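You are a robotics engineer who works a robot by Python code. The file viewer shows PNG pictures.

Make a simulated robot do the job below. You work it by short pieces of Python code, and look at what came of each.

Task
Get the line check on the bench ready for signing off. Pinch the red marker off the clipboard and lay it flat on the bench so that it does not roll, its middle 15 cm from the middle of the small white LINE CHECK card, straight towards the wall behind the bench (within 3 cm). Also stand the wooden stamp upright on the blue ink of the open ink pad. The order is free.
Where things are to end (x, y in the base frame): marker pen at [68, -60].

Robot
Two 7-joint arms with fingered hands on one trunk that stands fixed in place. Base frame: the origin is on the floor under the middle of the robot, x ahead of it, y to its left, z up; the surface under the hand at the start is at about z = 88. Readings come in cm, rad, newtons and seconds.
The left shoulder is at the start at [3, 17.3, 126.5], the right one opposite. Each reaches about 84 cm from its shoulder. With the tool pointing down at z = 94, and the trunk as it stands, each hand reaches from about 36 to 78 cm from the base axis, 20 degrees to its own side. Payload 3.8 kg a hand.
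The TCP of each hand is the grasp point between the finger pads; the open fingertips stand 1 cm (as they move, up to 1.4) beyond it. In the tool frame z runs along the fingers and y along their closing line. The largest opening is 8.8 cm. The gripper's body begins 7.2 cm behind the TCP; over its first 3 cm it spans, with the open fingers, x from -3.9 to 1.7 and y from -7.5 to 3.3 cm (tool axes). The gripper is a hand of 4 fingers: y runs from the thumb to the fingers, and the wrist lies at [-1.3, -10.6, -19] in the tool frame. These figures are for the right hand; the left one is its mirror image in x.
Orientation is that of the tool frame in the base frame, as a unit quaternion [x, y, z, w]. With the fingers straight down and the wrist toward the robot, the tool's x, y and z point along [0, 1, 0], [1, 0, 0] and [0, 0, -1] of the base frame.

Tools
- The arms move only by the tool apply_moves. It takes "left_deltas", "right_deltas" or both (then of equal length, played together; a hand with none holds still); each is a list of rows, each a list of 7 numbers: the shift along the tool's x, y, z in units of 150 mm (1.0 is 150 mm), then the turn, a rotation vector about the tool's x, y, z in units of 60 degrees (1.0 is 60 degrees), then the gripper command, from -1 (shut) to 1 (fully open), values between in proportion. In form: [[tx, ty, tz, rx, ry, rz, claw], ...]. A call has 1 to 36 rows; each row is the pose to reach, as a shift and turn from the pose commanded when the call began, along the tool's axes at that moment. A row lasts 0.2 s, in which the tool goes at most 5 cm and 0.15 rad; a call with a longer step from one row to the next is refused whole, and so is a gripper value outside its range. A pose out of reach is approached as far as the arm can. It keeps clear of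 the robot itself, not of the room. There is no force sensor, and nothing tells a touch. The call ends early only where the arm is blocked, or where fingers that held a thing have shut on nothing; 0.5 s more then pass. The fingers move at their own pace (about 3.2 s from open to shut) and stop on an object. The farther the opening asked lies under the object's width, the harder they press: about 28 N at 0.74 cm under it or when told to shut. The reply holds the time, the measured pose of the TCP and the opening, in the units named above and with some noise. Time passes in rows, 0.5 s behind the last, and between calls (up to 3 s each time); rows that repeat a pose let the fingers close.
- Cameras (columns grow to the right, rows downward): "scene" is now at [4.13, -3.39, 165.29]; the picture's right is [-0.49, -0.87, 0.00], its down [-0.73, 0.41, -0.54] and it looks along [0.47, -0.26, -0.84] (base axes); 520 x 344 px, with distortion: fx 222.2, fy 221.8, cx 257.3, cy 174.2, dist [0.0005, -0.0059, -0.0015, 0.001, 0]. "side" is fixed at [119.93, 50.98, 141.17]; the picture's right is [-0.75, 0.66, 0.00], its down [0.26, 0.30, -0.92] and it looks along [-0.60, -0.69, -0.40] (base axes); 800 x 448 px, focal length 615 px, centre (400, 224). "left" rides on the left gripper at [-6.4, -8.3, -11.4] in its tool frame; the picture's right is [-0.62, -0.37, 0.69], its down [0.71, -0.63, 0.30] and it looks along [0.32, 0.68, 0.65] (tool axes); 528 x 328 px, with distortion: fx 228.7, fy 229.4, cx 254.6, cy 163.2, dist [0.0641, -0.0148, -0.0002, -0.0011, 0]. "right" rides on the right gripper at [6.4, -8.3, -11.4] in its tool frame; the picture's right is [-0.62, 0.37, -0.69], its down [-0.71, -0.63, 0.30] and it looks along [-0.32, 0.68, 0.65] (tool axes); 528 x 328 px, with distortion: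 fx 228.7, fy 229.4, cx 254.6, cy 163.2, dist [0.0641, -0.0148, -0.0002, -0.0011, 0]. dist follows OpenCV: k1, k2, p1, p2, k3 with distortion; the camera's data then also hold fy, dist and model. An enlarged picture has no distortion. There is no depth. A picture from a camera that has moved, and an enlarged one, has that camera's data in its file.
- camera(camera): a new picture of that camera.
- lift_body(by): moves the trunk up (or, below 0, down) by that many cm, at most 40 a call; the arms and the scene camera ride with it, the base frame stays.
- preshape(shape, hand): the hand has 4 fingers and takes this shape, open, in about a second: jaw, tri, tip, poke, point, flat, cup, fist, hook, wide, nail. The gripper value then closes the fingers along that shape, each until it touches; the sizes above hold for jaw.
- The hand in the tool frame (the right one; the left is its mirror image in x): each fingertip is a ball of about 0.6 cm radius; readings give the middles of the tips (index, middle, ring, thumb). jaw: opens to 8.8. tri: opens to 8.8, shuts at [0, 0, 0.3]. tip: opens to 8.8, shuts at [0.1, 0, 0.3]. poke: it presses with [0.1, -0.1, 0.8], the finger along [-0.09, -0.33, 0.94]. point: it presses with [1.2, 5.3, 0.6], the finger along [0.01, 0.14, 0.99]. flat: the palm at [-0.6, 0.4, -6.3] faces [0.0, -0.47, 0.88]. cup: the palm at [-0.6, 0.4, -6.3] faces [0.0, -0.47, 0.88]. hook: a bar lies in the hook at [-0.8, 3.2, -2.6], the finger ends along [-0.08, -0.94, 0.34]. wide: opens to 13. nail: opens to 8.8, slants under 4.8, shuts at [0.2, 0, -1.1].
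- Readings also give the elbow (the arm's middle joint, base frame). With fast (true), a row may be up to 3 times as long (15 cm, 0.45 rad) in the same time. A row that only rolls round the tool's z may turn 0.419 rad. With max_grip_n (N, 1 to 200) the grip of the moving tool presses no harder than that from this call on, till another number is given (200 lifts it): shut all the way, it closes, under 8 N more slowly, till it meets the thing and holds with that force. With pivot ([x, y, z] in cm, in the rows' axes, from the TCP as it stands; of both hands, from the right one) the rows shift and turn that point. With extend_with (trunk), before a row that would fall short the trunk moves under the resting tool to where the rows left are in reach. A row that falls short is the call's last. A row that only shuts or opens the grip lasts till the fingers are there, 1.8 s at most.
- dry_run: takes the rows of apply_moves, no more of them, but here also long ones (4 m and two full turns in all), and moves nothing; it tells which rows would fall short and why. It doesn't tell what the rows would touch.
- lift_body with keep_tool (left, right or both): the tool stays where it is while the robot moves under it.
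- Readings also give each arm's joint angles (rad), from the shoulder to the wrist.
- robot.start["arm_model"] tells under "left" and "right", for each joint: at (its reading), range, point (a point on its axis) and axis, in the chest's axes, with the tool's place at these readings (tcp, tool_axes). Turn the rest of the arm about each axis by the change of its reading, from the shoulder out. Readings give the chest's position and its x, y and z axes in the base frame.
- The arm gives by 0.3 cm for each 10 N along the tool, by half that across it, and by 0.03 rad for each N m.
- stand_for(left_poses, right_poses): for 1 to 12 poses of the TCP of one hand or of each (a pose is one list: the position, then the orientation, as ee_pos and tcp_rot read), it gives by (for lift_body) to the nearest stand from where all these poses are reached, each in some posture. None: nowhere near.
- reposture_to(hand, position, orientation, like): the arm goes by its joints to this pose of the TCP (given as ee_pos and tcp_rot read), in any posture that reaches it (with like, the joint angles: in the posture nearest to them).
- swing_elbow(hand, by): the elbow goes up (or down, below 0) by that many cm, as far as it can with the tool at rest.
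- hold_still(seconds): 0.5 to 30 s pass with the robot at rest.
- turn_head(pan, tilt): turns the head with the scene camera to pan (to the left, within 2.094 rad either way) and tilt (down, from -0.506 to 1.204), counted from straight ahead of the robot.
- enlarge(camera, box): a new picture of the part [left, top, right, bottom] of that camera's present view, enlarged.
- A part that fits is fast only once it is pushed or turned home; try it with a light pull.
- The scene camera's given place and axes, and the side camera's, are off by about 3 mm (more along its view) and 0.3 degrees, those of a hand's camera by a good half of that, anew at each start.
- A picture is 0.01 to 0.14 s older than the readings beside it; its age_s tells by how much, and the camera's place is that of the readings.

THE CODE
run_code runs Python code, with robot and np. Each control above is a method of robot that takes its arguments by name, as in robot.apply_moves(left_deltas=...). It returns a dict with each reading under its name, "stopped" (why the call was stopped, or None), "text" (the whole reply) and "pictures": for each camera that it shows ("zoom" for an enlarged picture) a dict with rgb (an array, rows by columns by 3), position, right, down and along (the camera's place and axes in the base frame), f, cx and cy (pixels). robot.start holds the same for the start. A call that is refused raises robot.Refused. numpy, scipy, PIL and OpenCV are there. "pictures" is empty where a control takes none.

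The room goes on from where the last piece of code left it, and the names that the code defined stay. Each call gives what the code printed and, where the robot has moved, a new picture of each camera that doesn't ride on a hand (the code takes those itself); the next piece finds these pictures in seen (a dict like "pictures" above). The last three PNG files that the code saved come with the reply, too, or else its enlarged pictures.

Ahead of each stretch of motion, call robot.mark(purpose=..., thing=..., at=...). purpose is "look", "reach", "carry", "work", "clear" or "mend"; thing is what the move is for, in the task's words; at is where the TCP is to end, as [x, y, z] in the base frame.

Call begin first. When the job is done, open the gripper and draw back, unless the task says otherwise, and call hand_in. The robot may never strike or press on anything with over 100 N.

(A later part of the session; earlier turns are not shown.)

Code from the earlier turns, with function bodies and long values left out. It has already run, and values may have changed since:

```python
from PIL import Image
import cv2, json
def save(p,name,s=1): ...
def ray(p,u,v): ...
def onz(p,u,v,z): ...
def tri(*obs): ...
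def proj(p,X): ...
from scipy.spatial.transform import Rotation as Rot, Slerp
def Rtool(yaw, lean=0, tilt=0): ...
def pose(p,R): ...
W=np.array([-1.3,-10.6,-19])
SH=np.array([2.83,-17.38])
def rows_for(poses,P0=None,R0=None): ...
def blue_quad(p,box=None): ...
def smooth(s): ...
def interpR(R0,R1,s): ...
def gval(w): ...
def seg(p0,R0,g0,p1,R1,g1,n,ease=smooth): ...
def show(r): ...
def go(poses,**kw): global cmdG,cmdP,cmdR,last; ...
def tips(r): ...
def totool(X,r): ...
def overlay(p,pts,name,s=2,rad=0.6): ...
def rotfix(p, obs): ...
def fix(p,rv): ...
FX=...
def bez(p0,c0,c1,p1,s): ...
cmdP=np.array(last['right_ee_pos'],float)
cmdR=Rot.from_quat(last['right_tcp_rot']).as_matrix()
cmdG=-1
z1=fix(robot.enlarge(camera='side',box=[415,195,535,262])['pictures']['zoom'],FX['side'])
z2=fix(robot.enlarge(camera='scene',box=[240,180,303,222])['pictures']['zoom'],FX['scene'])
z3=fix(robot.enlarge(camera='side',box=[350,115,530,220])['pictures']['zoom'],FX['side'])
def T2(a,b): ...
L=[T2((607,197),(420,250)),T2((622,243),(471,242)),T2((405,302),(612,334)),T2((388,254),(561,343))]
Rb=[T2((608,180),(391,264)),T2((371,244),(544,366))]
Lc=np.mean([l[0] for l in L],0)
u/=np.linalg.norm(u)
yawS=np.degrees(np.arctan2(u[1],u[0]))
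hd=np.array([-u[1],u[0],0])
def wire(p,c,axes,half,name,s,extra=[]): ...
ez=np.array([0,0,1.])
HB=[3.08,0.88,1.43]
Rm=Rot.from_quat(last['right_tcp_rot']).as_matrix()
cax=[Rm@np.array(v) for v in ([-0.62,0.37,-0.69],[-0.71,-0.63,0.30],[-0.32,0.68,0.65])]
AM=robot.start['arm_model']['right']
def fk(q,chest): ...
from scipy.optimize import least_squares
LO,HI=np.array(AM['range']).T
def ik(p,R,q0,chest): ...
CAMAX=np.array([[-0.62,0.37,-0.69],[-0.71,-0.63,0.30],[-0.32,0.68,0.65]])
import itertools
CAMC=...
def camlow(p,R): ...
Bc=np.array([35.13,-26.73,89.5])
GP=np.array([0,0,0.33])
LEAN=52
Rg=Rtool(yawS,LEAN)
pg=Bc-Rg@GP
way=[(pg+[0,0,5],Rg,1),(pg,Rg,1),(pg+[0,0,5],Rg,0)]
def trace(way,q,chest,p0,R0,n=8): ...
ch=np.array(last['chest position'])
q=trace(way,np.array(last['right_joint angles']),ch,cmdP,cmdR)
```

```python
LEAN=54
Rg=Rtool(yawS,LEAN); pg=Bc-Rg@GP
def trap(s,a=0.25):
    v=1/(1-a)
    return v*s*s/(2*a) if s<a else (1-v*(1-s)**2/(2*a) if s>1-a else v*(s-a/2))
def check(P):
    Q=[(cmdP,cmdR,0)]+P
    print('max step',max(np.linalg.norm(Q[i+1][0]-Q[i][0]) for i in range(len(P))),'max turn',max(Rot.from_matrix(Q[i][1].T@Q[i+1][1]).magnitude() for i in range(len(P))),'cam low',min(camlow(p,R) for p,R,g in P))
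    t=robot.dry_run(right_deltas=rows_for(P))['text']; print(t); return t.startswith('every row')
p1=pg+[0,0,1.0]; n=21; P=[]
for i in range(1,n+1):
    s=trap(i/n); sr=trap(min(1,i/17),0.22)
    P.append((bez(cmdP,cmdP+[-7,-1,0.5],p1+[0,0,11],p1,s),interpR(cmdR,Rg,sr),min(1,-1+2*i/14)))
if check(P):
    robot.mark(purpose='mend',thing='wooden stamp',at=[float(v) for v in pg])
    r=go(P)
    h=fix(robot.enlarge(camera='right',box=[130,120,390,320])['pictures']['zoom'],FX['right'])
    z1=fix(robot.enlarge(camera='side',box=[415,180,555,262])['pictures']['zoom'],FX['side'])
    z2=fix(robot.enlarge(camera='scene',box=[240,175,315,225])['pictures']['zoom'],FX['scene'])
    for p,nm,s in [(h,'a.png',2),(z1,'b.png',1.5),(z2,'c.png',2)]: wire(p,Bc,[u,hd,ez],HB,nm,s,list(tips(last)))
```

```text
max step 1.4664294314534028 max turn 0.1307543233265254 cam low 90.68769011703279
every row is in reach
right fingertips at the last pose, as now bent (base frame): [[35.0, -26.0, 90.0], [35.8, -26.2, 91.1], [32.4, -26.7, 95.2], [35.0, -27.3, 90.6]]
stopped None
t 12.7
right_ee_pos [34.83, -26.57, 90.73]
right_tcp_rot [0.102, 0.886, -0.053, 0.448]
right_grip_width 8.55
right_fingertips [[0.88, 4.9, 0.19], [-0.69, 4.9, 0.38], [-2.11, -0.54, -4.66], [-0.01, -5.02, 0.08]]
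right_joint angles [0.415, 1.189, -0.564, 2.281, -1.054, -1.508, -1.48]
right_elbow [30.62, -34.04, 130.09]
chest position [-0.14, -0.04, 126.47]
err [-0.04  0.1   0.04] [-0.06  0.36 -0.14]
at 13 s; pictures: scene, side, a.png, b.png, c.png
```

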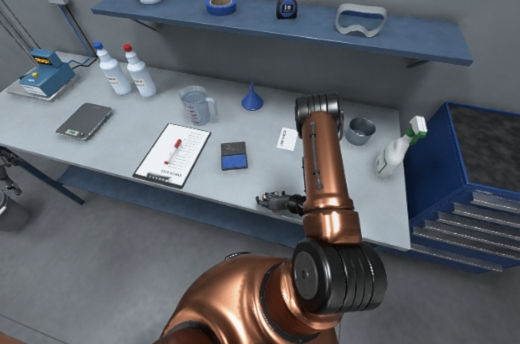

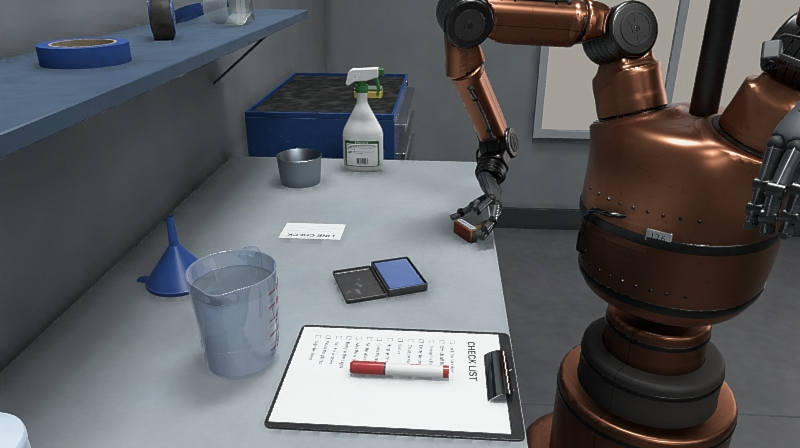

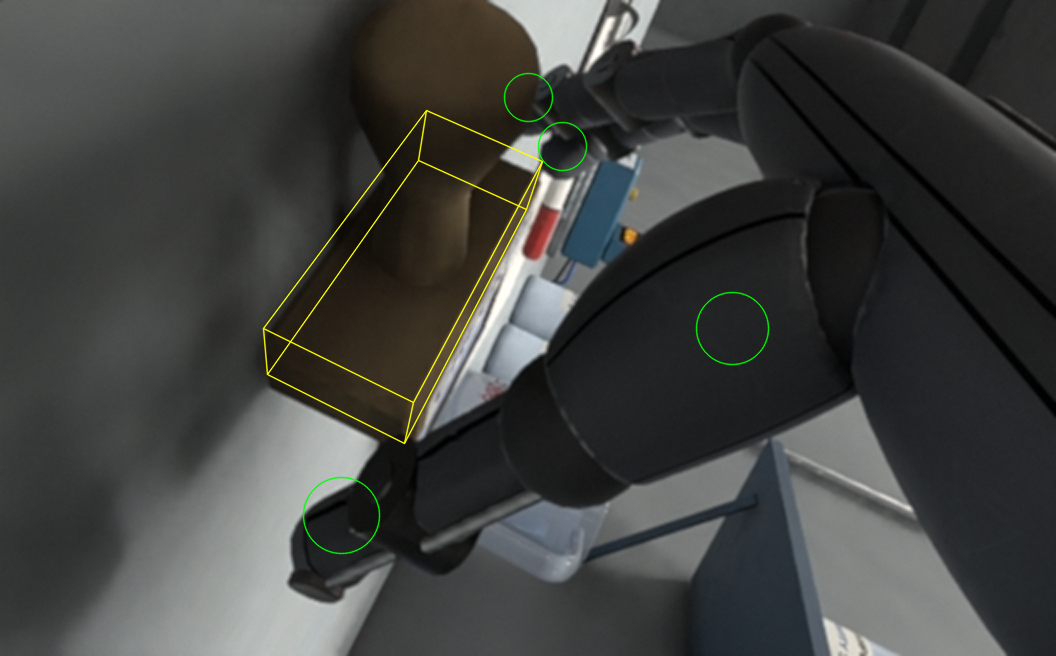

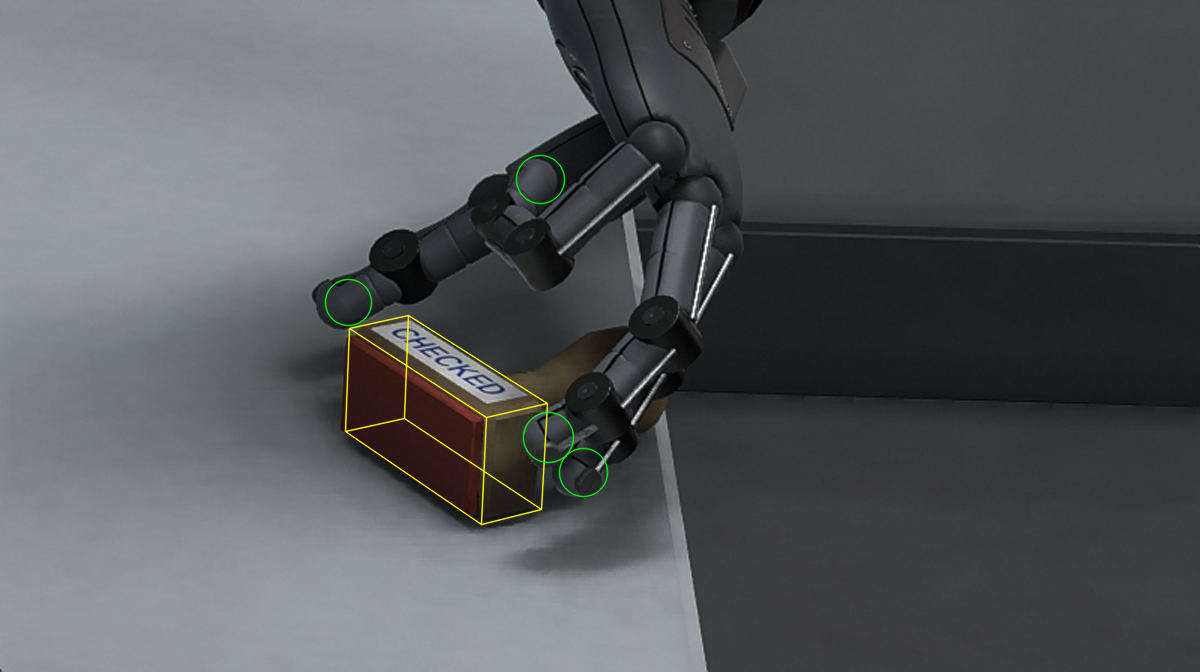

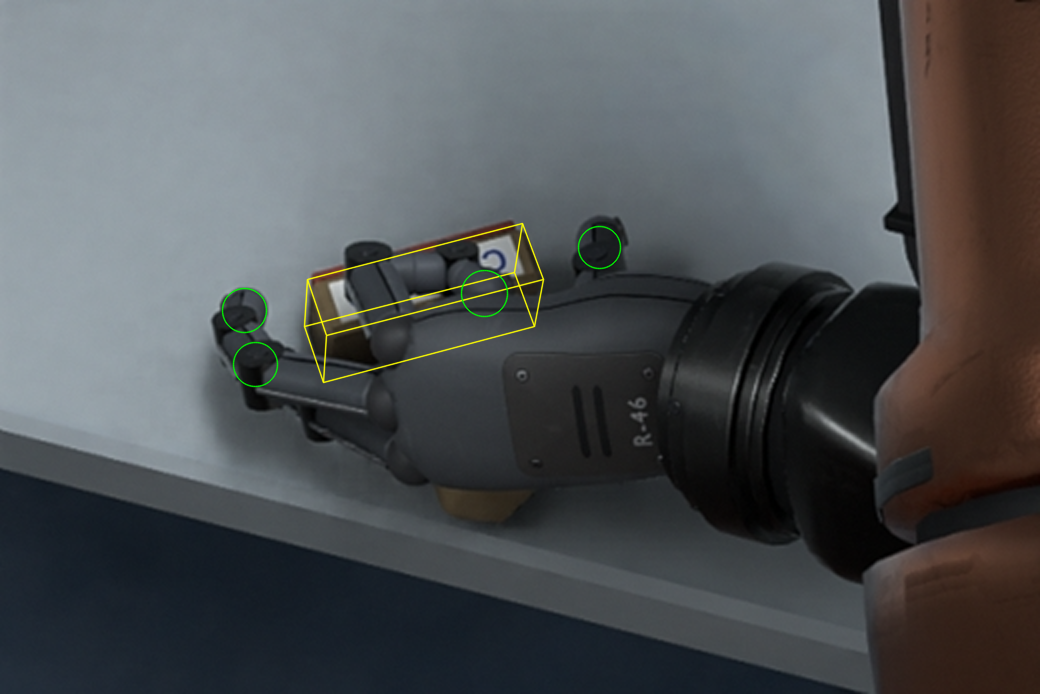

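```python
pg2=pg-0.13*u-0.04*hd+[0,0,0.02]
robot.mark(purpose='mend',thing='wooden stamp',at=[float(v) for v in pg2])
P=seg(cmdP,Rg,cmdG,pg2,Rg,gval(7.3),3)+[(pg2,Rg,-1)]
r=go(P,max_grip_n=6)
h=fix(robot.enlarge(camera='right',box=[130,120,390,320])['pictures']['zoom'],FX['right'])
z1=fix(robot.enlarge(camera='side',box=[415,180,555,262])['pictures']['zoom'],FX['side'])
z2=fix(robot.enlarge(camera='scene',box=[240,175,315,225])['pictures']['zoom'],FX['scene'])
for p,nm,s in [(h,'a.png',2),(z1,'b.png',1.5),(z2,'c.png',2)]: wire(p,Bc,[u,hd,ez],HB,nm,s,list(tips(last)))
print([(t-Bc)@np.c_[u,hd,ez] for t in tips(last)])
```

```text
stopped None
t 15.1
right_ee_pos [34.92, -26.86, 89.79]
right_tcp_rot [0.101, 0.886, -0.053, 0.448]
right_grip_width 6.25
right_fingertips [[0.67, 4.15, 0.4], [-0.68, 3.7, 0.25], [-2.11, -0.58, -5.03], [0.12, -3.26, 0.26]]
right_joint angles [0.414, 1.216, -0.571, 2.255, -1.045, -1.52, -1.47]
right_elbow [30.83, -33.74, 129.36]
chest position [0.06, 0.04, 126.37]
err [ 0.04 -0.05  0.08] [-0.12  0.37 -0.04]
[array([ 3.97,  0.25, -0.5 ]), array([ 3.53, -0.43,  0.68]), array([-0.74,  2.98,  4.97]), array([-3.44,  0.04,  0.05])]
at 15 s; pictures: scene, side, a.png, b.png, c.png
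```

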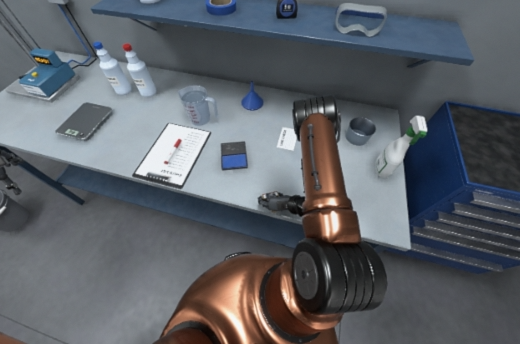

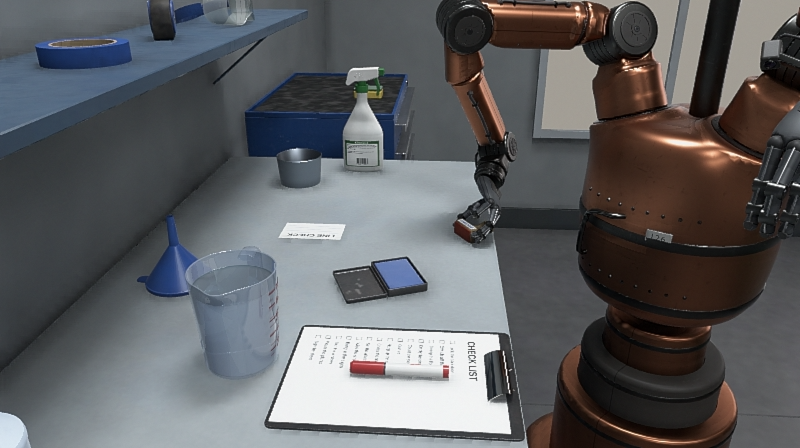

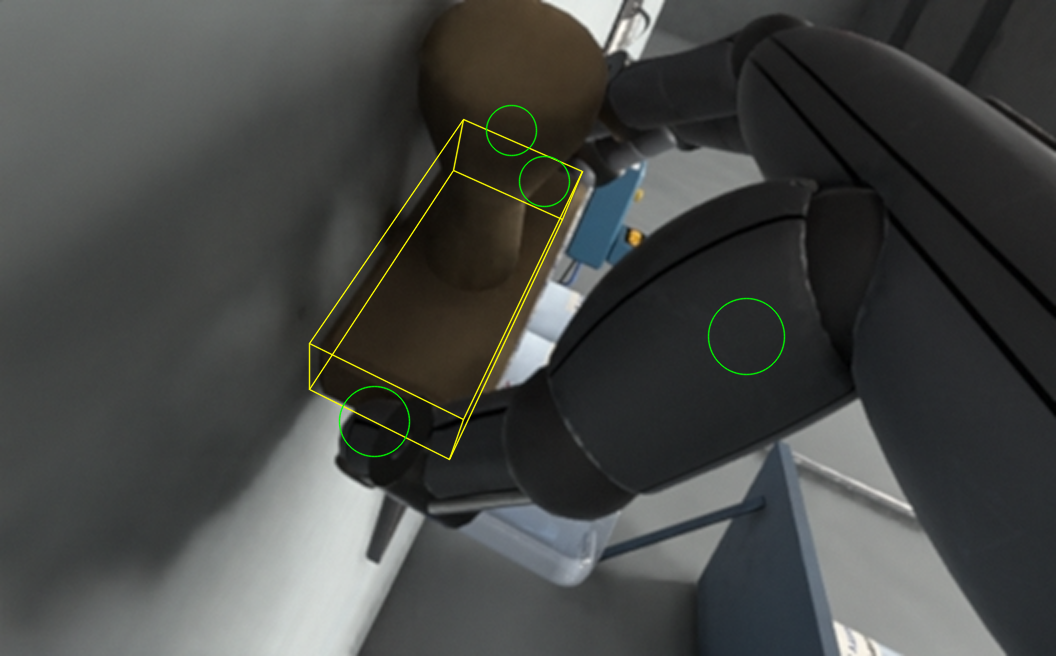

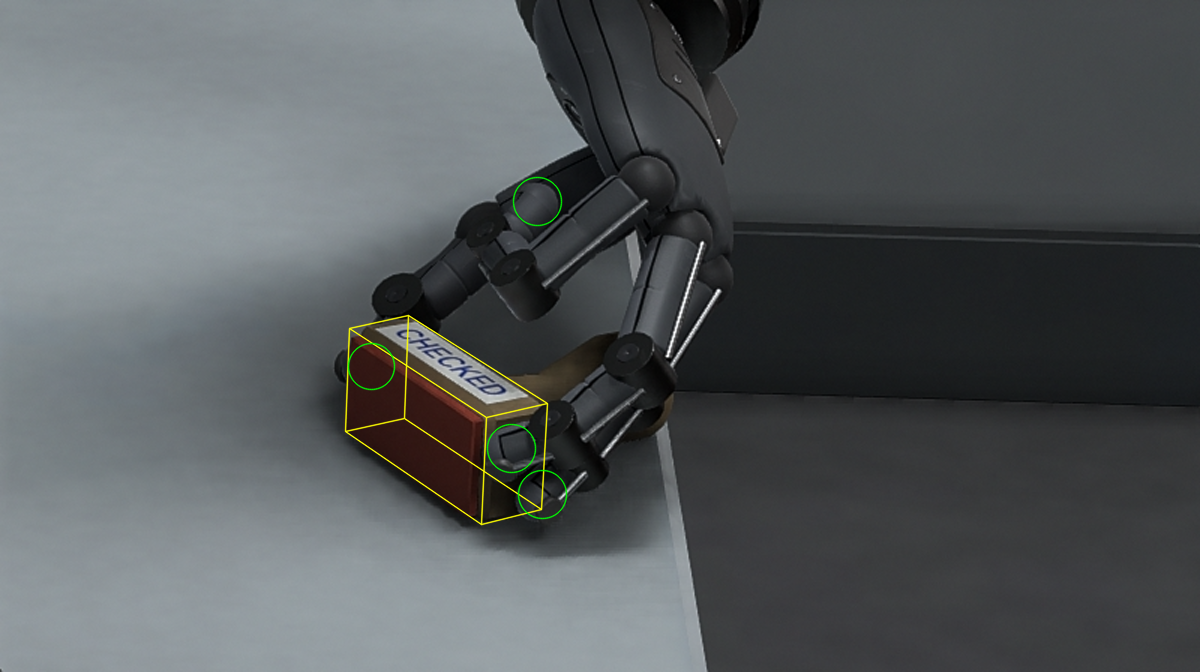

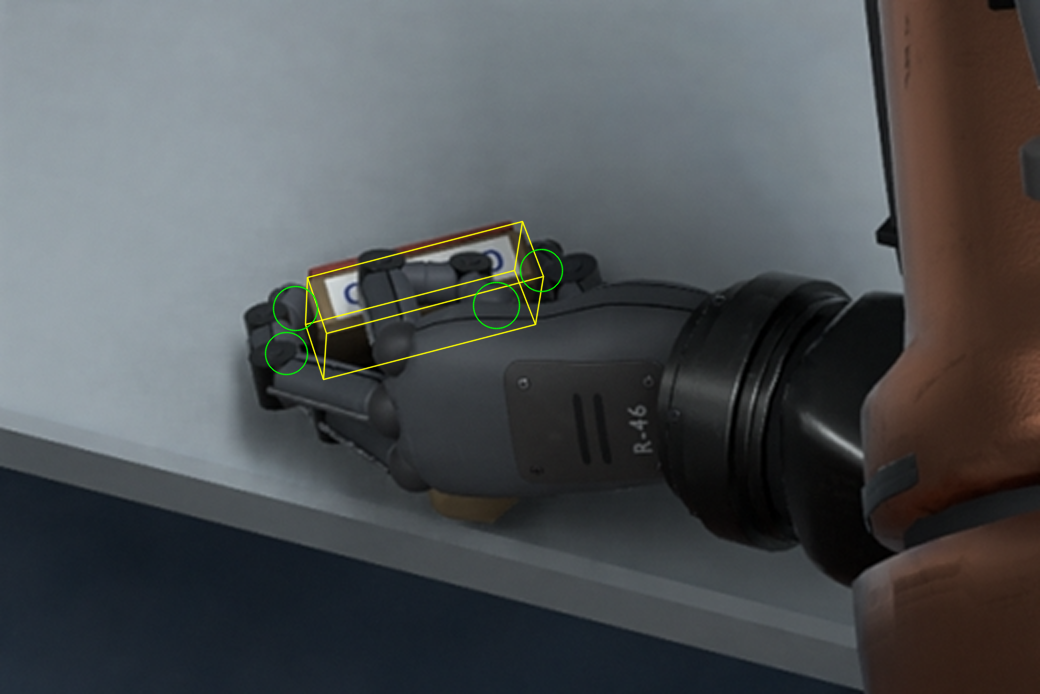

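```python
h_g=h; r_g=last
pl=cmdP+[0.8,0,2.2]
robot.mark(purpose='mend',thing='wooden stamp',at=[float(v) for v in pl])
P=[(bez(cmdP,cmdP+[0,0,.8],pl+[-.5,0,-.6],pl,s),Rg,-1) for s in (0.15,0.42,0.72,1)]
r=go(P)
Bt=totool(Bc+0.2*u,r_g); Rg_m=Rot.from_quat(r_g['right_tcp_rot']).as_matrix(); At=[Rg_m.T@v for v in (u,hd,ez)]
def stampnow():
    Rm=Rot.from_quat(last['right_tcp_rot']).as_matrix(); return np.array(last['right_ee_pos'])+Rm@Bt,[Rm@v for v in At]
h=fix(robot.enlarge(camera='right',box=[130,120,390,320])['pictures']['zoom'],FX['right'])
z1=fix(robot.enlarge(camera='side',box=[405,175,545,257])['pictures']['zoom'],FX['side'])
z2=fix(robot.enlarge(camera='scene',box=[240,175,315,225])['pictures']['zoom'],FX['scene'])
c,ax=stampnow()
for p,nm,s in [(h,'a.png',2),(z1,'b.png',1.5),(z2,'c.png',2)]: wire(p,c,ax,HB,nm,s,[[*(c+5*ax[1]),1.39]])
```

```text
stopped None
t 16.3
right_ee_pos [35.82, -26.77, 92.01]
right_tcp_rot [0.102, 0.886, -0.053, 0.449]
right_grip_width 6.25
right_fingertips [[0.67, 4.15, 0.4], [-0.68, 3.7, 0.25], [-2.11, -0.35, -5.5], [0.12, -3.26, 0.26]]
right_joint angles [0.375, 1.143, -0.583, 2.3, -1.052, -1.494, -1.443]
right_elbow [30.71, -32.89, 131.91]
chest position [0.06, 0.04, 126.37]
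err [0.14 0.04 0.1 ] [-0.08  0.26 -0.13]
at 16 s; pictures: scene, side, a.png, b.png, c.png
```

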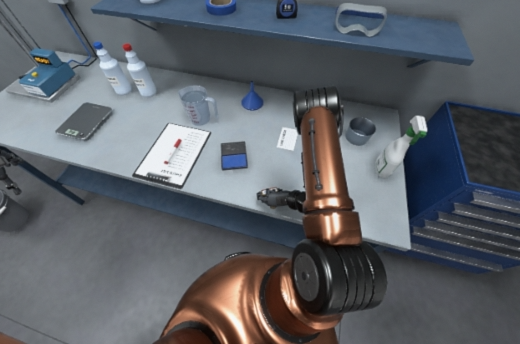

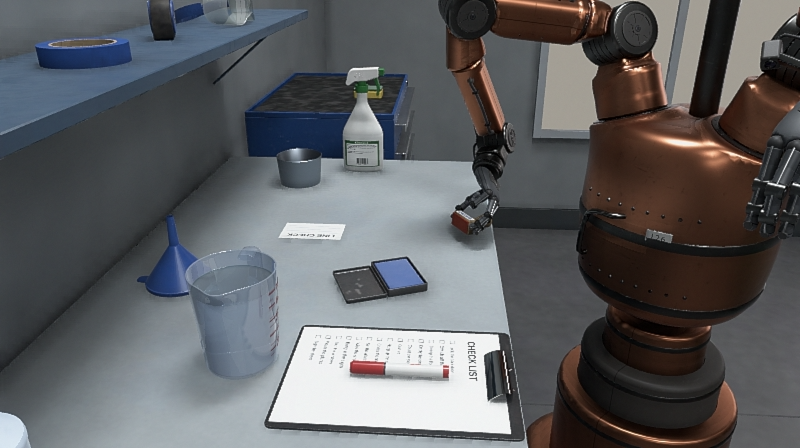

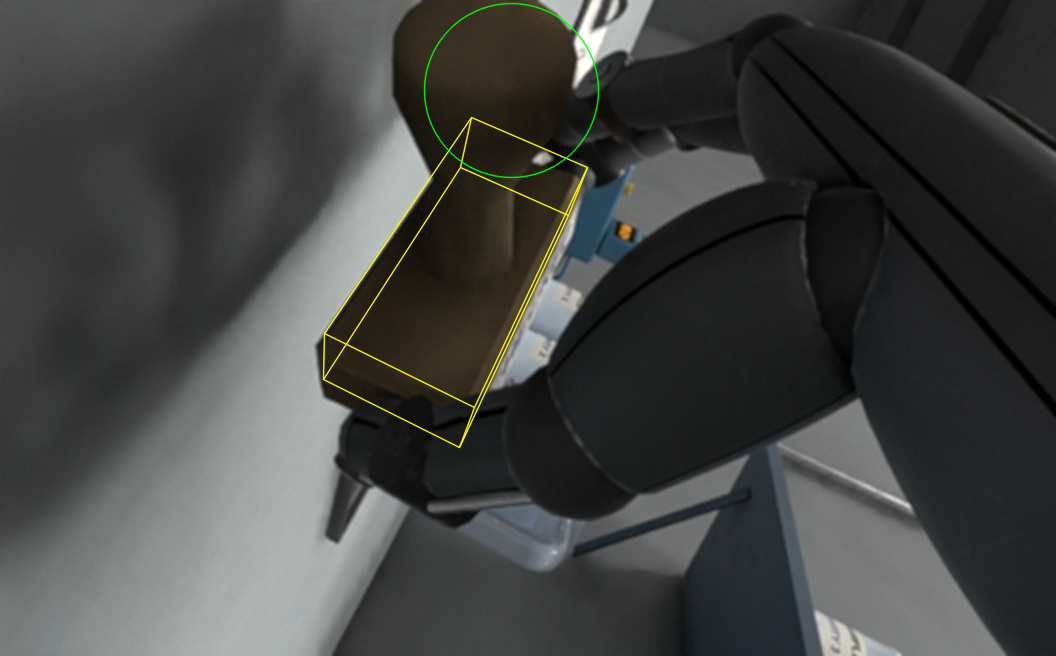

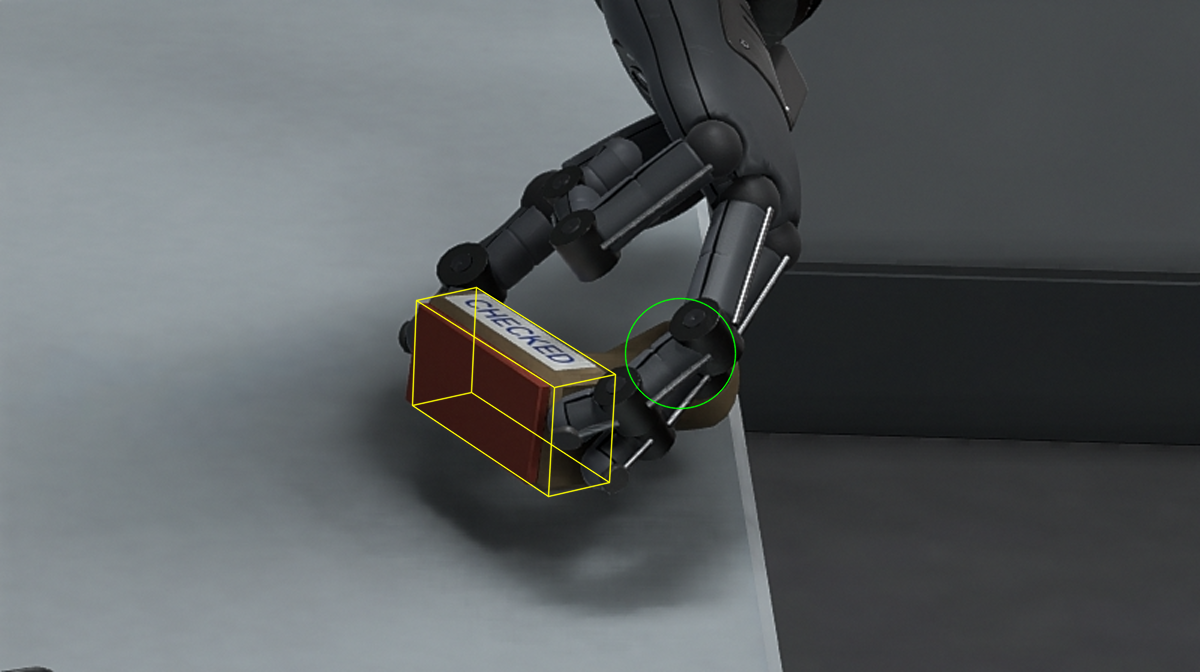

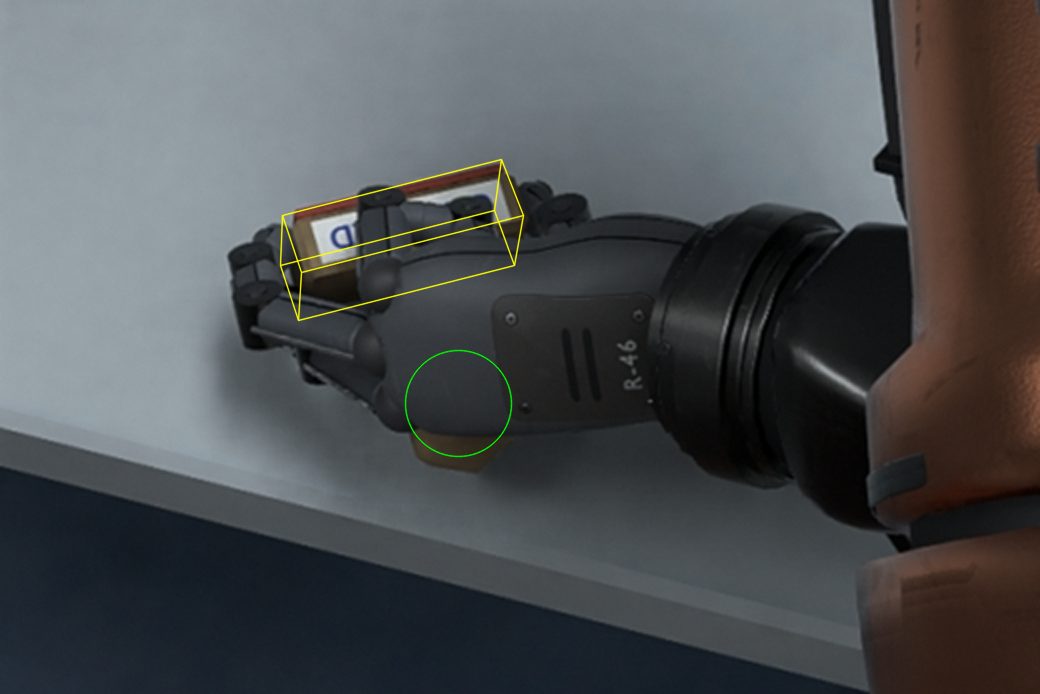

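```python
h_1=h
r=robot.enlarge(camera='right',box=[130,120,390,320]); print(r.get('t'))
h_2=fix(r['pictures']['zoom'],FX['right'])
def gam(p): return (255*(np.asarray(p['rgb'])/255.)**0.55).astype(np.uint8)
Image.fromarray(np.hstack([cv2.resize(gam(p)[0:280,140:340],None,fx=2,fy=2,interpolation=cv2.INTER_CUBIC) for p in (h_g,h_1,h_2)])).save('a.png')
z1=fix(robot.enlarge(camera='side',box=[440,200,510,242])['pictures']['zoom'],FX['side']); Image.fromarray(cv2.resize(gam(z1),None,fx=1.5,fy=1.5)).save('b.png')
z2=fix(robot.enlarge(camera='scene',box=[250,182,290,210])['pictures']['zoom'],FX['scene']); Image.fromarray(cv2.resize(gam(z2),None,fx=2,fy=2)).save('c.png')
```

```text
None
at 16 s; pictures: a.png, b.png, c.png
```

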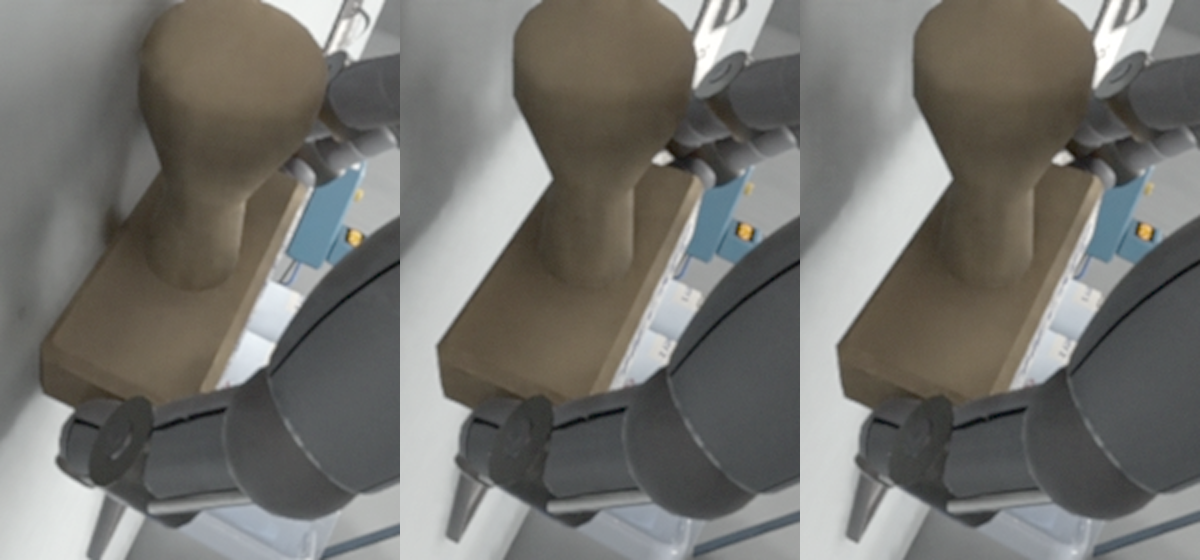

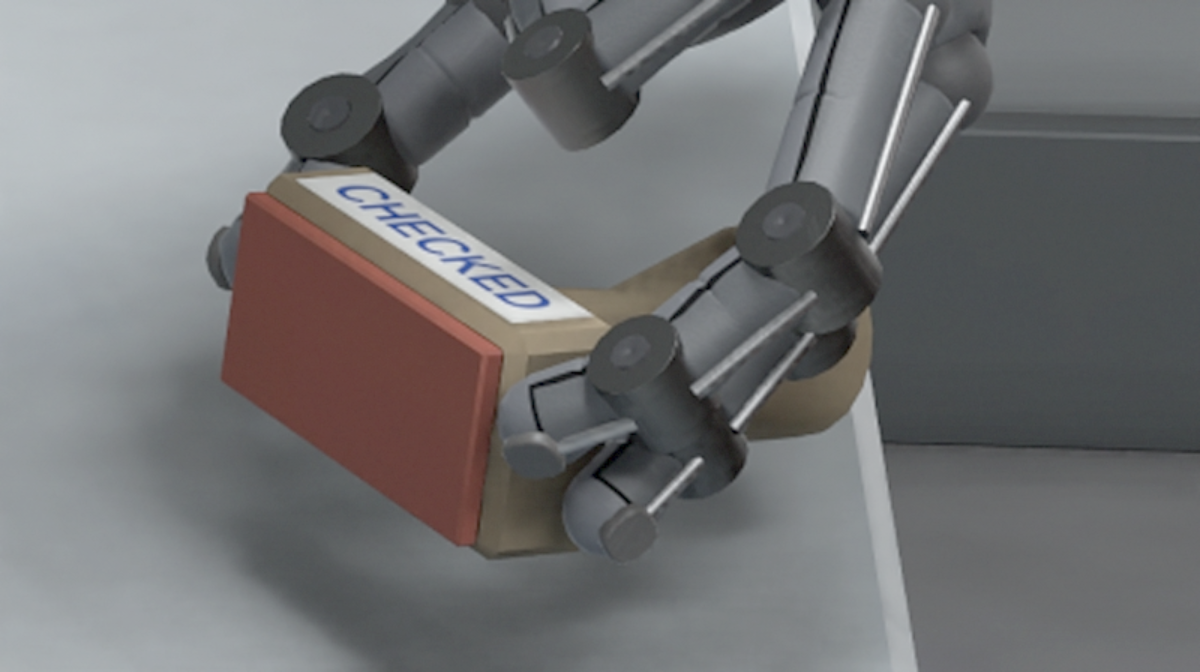

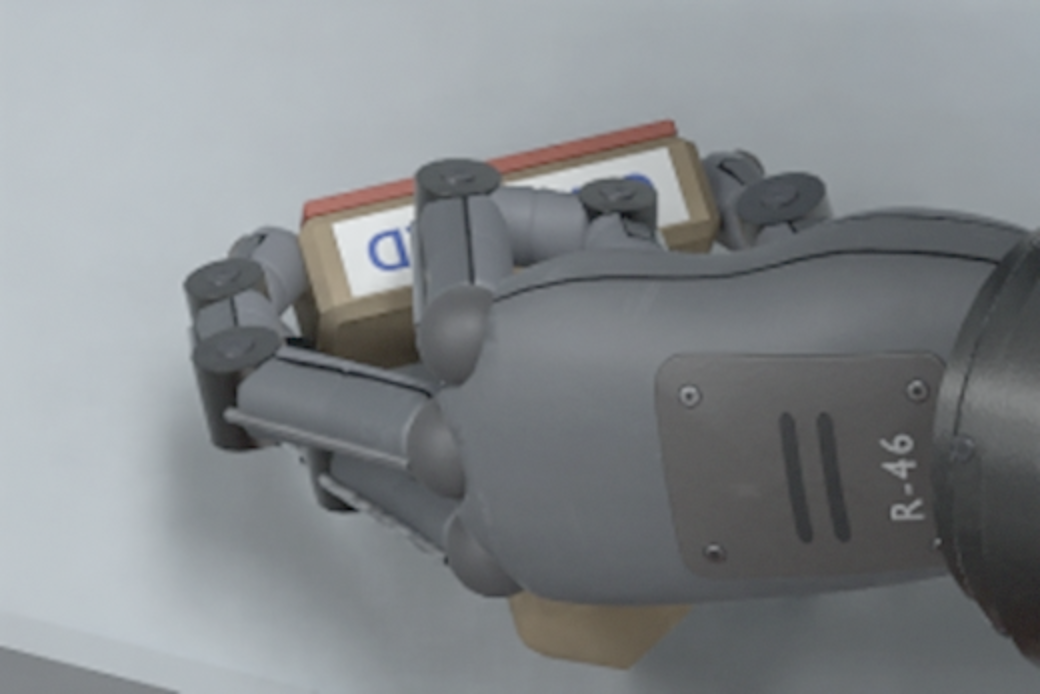

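```python
# stamp frame: a = long axis, b = toward the handle, c = label side
def fitstamp(obs,c0,ax0):
    A0=np.array(ax0).T
    def f(x):
        A=Rot.from_rotvec(x[3:]).as_matrix()@A0
        return np.concatenate([(proj(p,c0+x[:3]+A@np.array(m))-np.array(px))*((c0-p['position'])@p['along'])/p['f'] for p,m,px in obs])
    s=least_squares(f,np.zeros(6)); A=Rot.from_rotvec(s.x[3:]).as_matrix()@A0
    return c0+s.x[:3],list(A.T),np.abs(s.fun).max()
S15=lambda a,b:(a/1.5-.17,b/1.5-.17); S2=lambda a,b:(a/2-.25,b/2-.25)
obs=[(z1,(-2.86,-1.15,1.25),S15(246,196)),(z1,(-2.86,-1.15,-1.25),S15(220,379)),(z1,(2.86,-1.15,-1.25),S15(458,546)),(z1,(2.86,-1.15,1.25),S15(485,355)),
     (z1,(-2.6,-.6,1.5),S15(295,179)),(z1,(-2.6,.6,1.5),S15(376,174)),(z1,(2.6,.6,1.5),S15(594,317)),(z1,(2.6,-.6,1.5),S15(513,323)),
     (z2,(-2.86,-1.15,1.25),S2(674,119)),(z2,(2.86,-1.15,1.25),S2(303,202)),(z2,(-2.6,-.6,1.5),S2(667,147)),(z2,(-2.6,.6,1.5),S2(690,220)),(z2,(2.6,.6,1.5),S2(354,297)),(z2,(2.6,-.6,1.5),S2(331,222))]
c,ax,e=fitstamp(obs,*stampnow()); print(c,ax,e,'droop',np.degrees(np.arcsin(ax[1][2])))
Rm=Rot.from_quat(last['right_tcp_rot']).as_matrix(); Bt=totool(c,last); At=[Rm.T@v for v in ax]; print(Bt,At)
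def Rplace(yw):
    a=np.array([np.cos(np.radians(yw)),np.sin(np.radians(yw)),0]); return np.c_[a,ez,np.cross(a,ez)]@np.array(At)
print(np.degrees(Rot.from_matrix(Rtool(45).T@Rplace(45)).as_rotvec()))
for bump in [0,15]:
    n=30; P=[]; p1=np.array([51,-24.3,93.5]); q=np.array(last['right_joint angles']); Q=[q]
    for i in range(1,n+1):
        s=trap(i/n)
        R=Rtool(yawS+(45-yawS)*s**2+bump*np.sin(np.pi*s),LEAN+(-43-LEAN)*s)
        P.append((bez(cmdP,cmdP+[8,0,.5],p1+[-2,-.7,0],p1,s),R,-1))
        q,e=ik(P[-1][0],R,q,ch); Q.append(q)
    Q=np.array(Q); print(Q[::3]); print(np.abs(np.diff(Q,axis=0)).max(0)); check(P)
```

```text
[ 35.93 -26.58  91.66] [array([0.25, 0.97, 0.  ]), array([-0.96,  0.25, -0.1 ]), array([-0.1 ,  0.02,  1.  ])] 0.05335389177953865 droop -5.629553643564086
[0.24 0.21 0.25] [array([-0.02,  1.  ,  0.02]), array([ 0.67,  0.03, -0.74]), array([-0.74, -0.  , -0.67])]
[-1.43 41.86 -0.72]
[[ 0.38  1.14 -0.58  2.3  -1.05 -1.49 -1.44]
 [ 0.35  1.13 -0.58  2.28 -1.05 -1.44 -1.38]
 [ 0.26  1.06 -0.59  2.24 -1.07 -1.26 -1.16]
 [ 0.16  0.99 -0.61  2.13 -1.19 -1.02 -0.78]
 [ 0.08  0.98 -0.63  1.97 -1.43 -0.87 -0.27]
 [ 0.02  1.05 -0.69  1.76 -1.7  -0.91  0.27]
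 [ 0.01  1.15 -0.75  1.53 -1.86 -1.07  0.72]
 [ 0.07  1.26 -0.77  1.28 -1.93 -1.25  1.09]
 [ 0.16  1.36 -0.75  1.04 -1.93 -1.42  1.4 ]
 [ 0.24  1.42 -0.72  0.89 -1.91 -1.5   1.58]
 [ 0.26  1.44 -0.71  0.85 -1.9  -1.53  1.64]]
[0.04 0.04 0.02 0.08 0.09 0.09 0.19]
max step 0.9355536750929312 max turn 0.08478297338618224 cam low 91.98116415461678
every row is in reach
right fingertips at the last pose, as now bent (base frame): [[53.4, -20.9, 93.7], [53.9, -21.9, 92.9], [54.5, -28.3, 96.2], [48.5, -26.4, 93.4]]
[[ 0.38  1.14 -0.58  2.3  -1.05 -1.49 -1.44]
 [ 0.35  1.13 -0.59  2.27 -1.07 -1.44 -1.37]
 [ 0.25  1.06 -0.63  2.2  -1.17 -1.26 -1.14]
 [ 0.13  1.03 -0.68  2.05 -1.38 -1.07 -0.72]
 [ 0.02  1.06 -0.75  1.86 -1.63 -1.02 -0.23]
 [-0.04  1.15 -0.82  1.64 -1.82 -1.1   0.23]
 [-0.03  1.25 -0.86  1.4  -1.92 -1.25  0.66]
 [ 0.04  1.35 -0.87  1.16 -1.94 -1.4   1.05]
 [ 0.15  1.42 -0.84  0.95 -1.9  -1.51  1.39]
 [ 0.22  1.45 -0.81  0.86 -1.84 -1.55  1.58]
 [ 0.24  1.46 -0.8   0.85 -1.82 -1.56  1.63]]
[0.04 0.03 0.02 0.08 0.08 0.07 0.16]
max step 0.9355536750929312 max turn 0.10299177721285706 cam low 91.98116415461678
every row is in reach
right fingertips at the last pose, as now bent (base frame): [[53.4, -20.9, 93.7], [53.9, -21.9, 92.9], [54.5, -28.3, 96.2], [48.5, -26.4, 93.4]]
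at 16 s; pictures: scene, side
```

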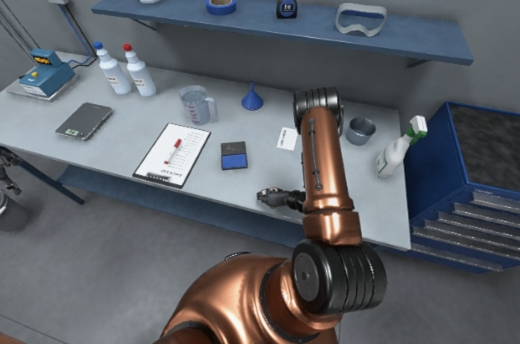

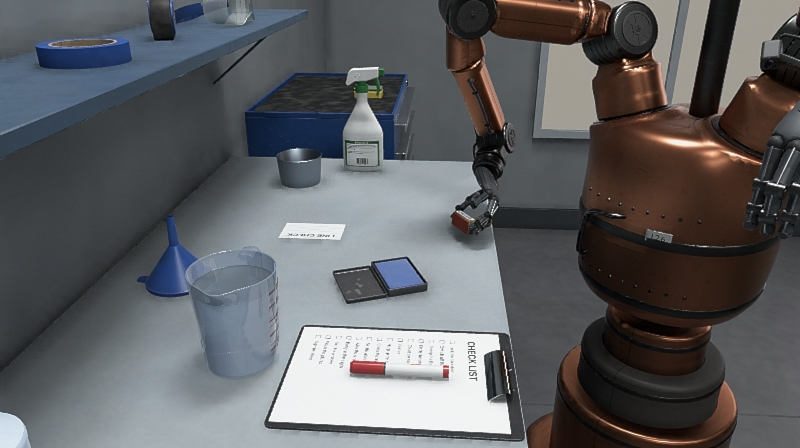

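```python
n=28; P=[]; p1=np.array([51.5,-24.2,93.0]); dR=Rot.from_matrix(Rtool(45,-42).T@Rplace(45)).as_rotvec()
for i in range(1,n+1):
    s=trap(i/n)
    R=Rtool(yawS+(45-yawS)*s**2,LEAN+(-42-LEAN)*s)@Rot.from_rotvec(dR*s).as_matrix()
    P.append((bez(cmdP,cmdP+[8,0,.3],p1+[-2,-.7,0],p1,s),R,-1))
def boxat(cam,X,w,hh):
    p=robot.camera(camera=cam)['pictures'][cam]; uu,vv=proj(p,X); H_,W_=p['rgb'].shape[:2]
    l=int(np.clip(uu-w/2,0,W_-w)); t=int(np.clip(vv-hh/2,0,H_-hh))
    return fix(robot.enlarge(camera=cam,box=[l,t,l+w,t+hh])['pictures']['zoom'],FX[cam])
if check(P):
    robot.mark(purpose='carry',thing='wooden stamp',at=[57.1,-22.3,90.5])
    r=go(P)
    c,ax=stampnow()
    h=fix(robot.enlarge(camera='right',box=[130,100,390,300])['pictures']['zoom'],FX['right'])
    z1=boxat('side',c,140,80); z2=boxat('scene',c,66,44)
    for p,nm,s in [(h,'a.png',2),(z1,'b.png',1.5),(z2,'c.png',2)]: wire(p,c,ax,HB,nm,s,[[*(c+5.1*ax[1]),1.39]])
```

```text
max step 1.0213806104318113 max turn 0.09027629527249652 cam low 91.98921576213144
every row is in reach
right fingertips at the last pose, as now bent (base frame): [[53.9, -20.8, 93.3], [54.4, -21.8, 92.5], [54.9, -28.2, 95.8], [49.0, -26.4, 92.8]]
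stopped None
t 22.1
right_ee_pos [51.54, -24.25, 92.96]
right_tcp_rot [0.355, 0.864, 0.147, -0.325]
right_grip_width 6.29
right_fingertips [[0.67, 4.15, 0.4], [-0.68, 3.7, 0.25], [-2.11, -0.35, -5.5], [-0.03, -3.42, 0.31]]
right_joint angles [0.283, 1.433, -0.667, 0.843, -1.927, -1.497, 1.618]
right_elbow [33.2, -28.1, 124.31]
chest position [0.07, 0.03, 126.37]
err [ 0.04 -0.05 -0.04] [-0.21  0.1  -0.34]
at 22 s; pictures: scene, side, a.png, b.png, c.png
```

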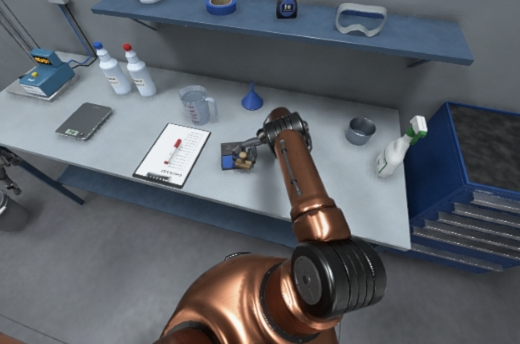

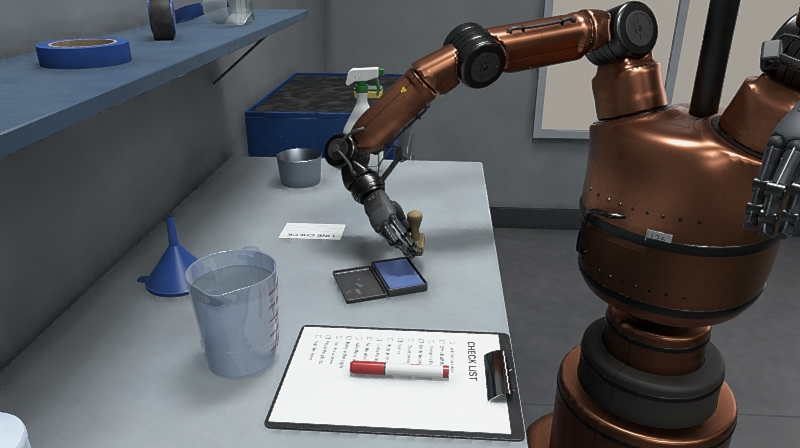

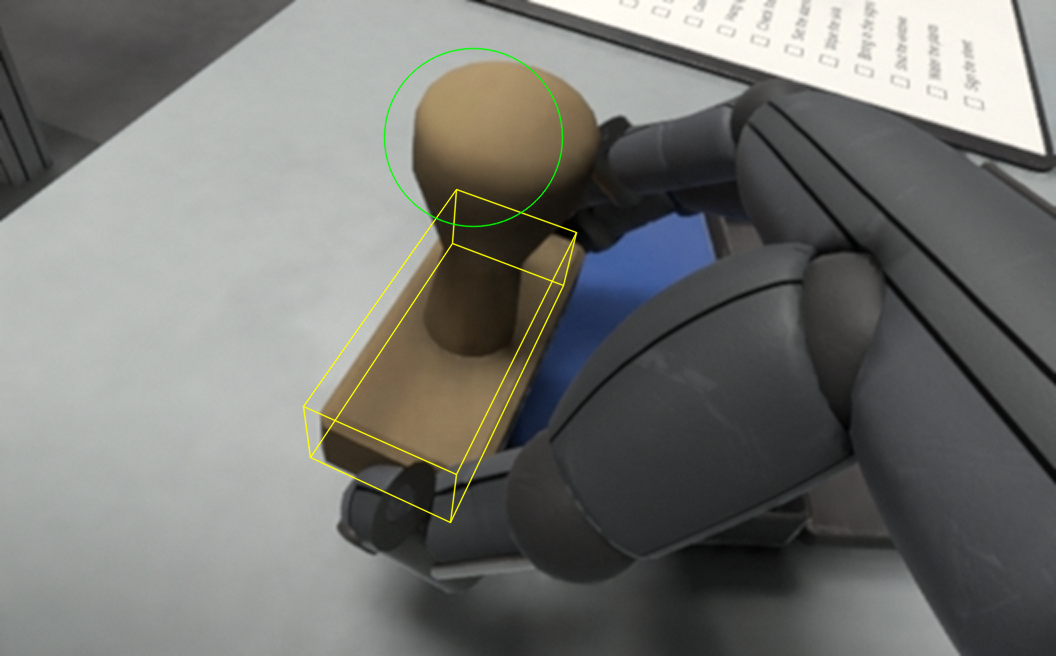

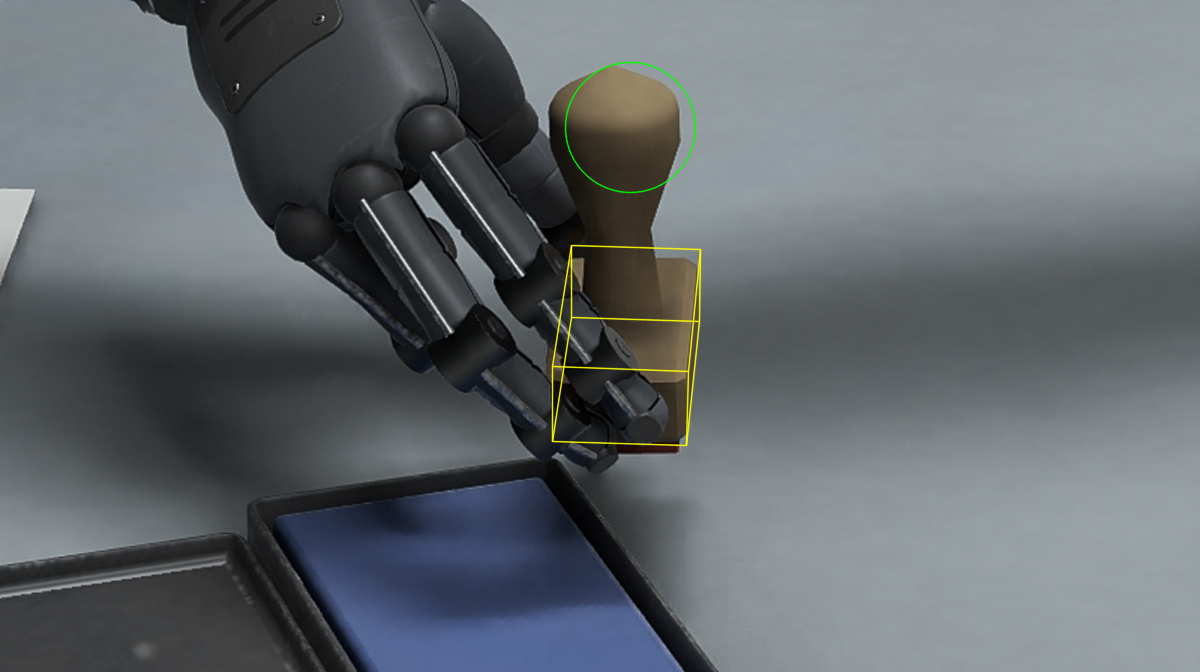

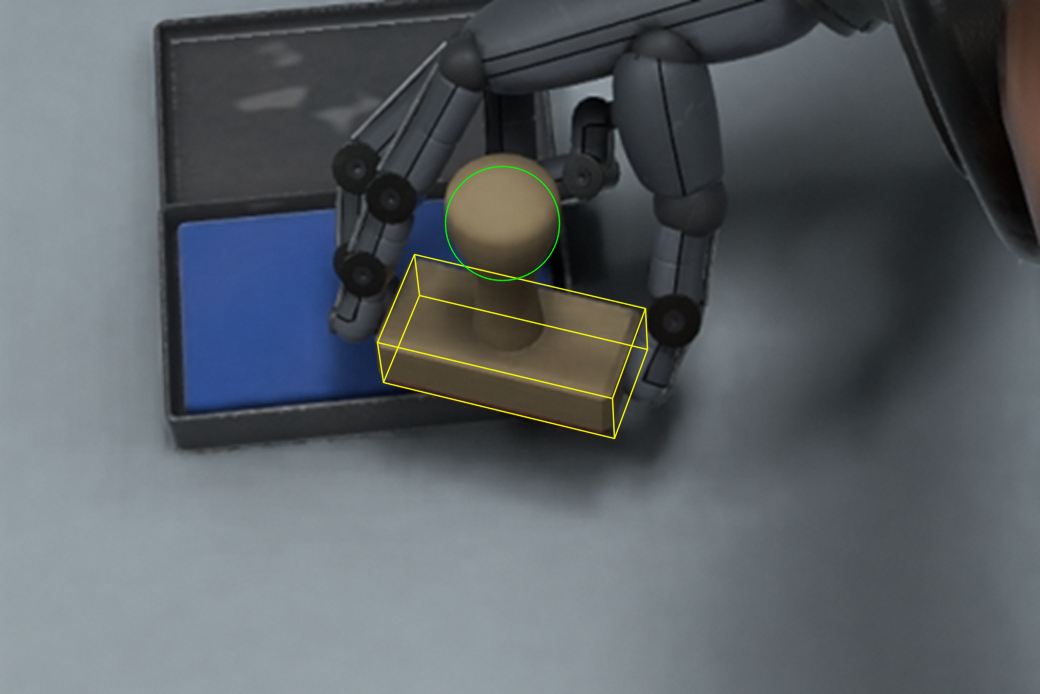

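```python
robot.mark(purpose='carry',thing='wooden stamp',at=[57.1,-22.3,90.6])
r=robot.lift_body(by=-20,keep_tool='right'); last=r; print(r['text'])
c,ax=stampnow()
h=fix(robot.enlarge(camera='right',box=[130,100,390,300])['pictures']['zoom'],FX['right'])
z1=boxat('side',c+[3,0,0],170,100); z2=boxat('scene',c+[3,0,0],90,60)
INK=[[61.94,-18.93,89.3,.1],[57.97,-27.96,89.3,.1],[52.38,-25.66,89.3,.1],[56.16,-16.49,89.3,.1]]
for p,nm,s in [(h,'a.png',2),(z1,'b.png',1.5),(z2,'c.png',2)]: wire(p,c,ax,HB,nm,s,[[*(c+5.1*ax[1]),1.39]]+INK)
```

```text
t: 25.5
left_ee_pos: [58.5, 33.83, 99.53]
left_tcp_rot: [0.707, 0.707, 0.0, 0.0]
left_grip_width: 8.74
left_shape: jaw
left_fingertips: [[-0.51, 4.92, 0.22], [0.99, 4.96, 0.33], [2.35, 5.03, -0.03], [-0.01, -4.98, 0.08]]
left_joint angles: [-0.026, 0.515, -0.428, 1.531, 0.255, 0.424, -0.585]
left_elbow: [21.76, 27.09, 130.97]
right_ee_pos: [51.57, -24.16, 93.06]
right_tcp_rot: [0.353, 0.865, 0.148, -0.325]
right_grip_width: 6.29
right_shape: tri
right_fingertips: [[0.67, 4.15, 0.4], [-0.68, 3.7, 0.25], [-2.11, -0.35, -5.5], [0.1, -3.29, 0.35]]
right_joint angles: [0.049, 1.004, -0.771, 1.147, -2.012, -1.637, 1.738]
right_elbow: [31.33, -26.31, 119.58]
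trunk travel left (down, up): [-7.2, 51.8]
chest position: [0.06, 0.01, 106.52]
chest axes: [[1.0, 0.0, -0.0004], [0.0, 1.0, 0.0], [0.0004, 0.0, 1.0]]
head pan, tilt: [-0.508, 0.998]
at 26 s; pictures: scene, side, a.png, b.png, c.png
```

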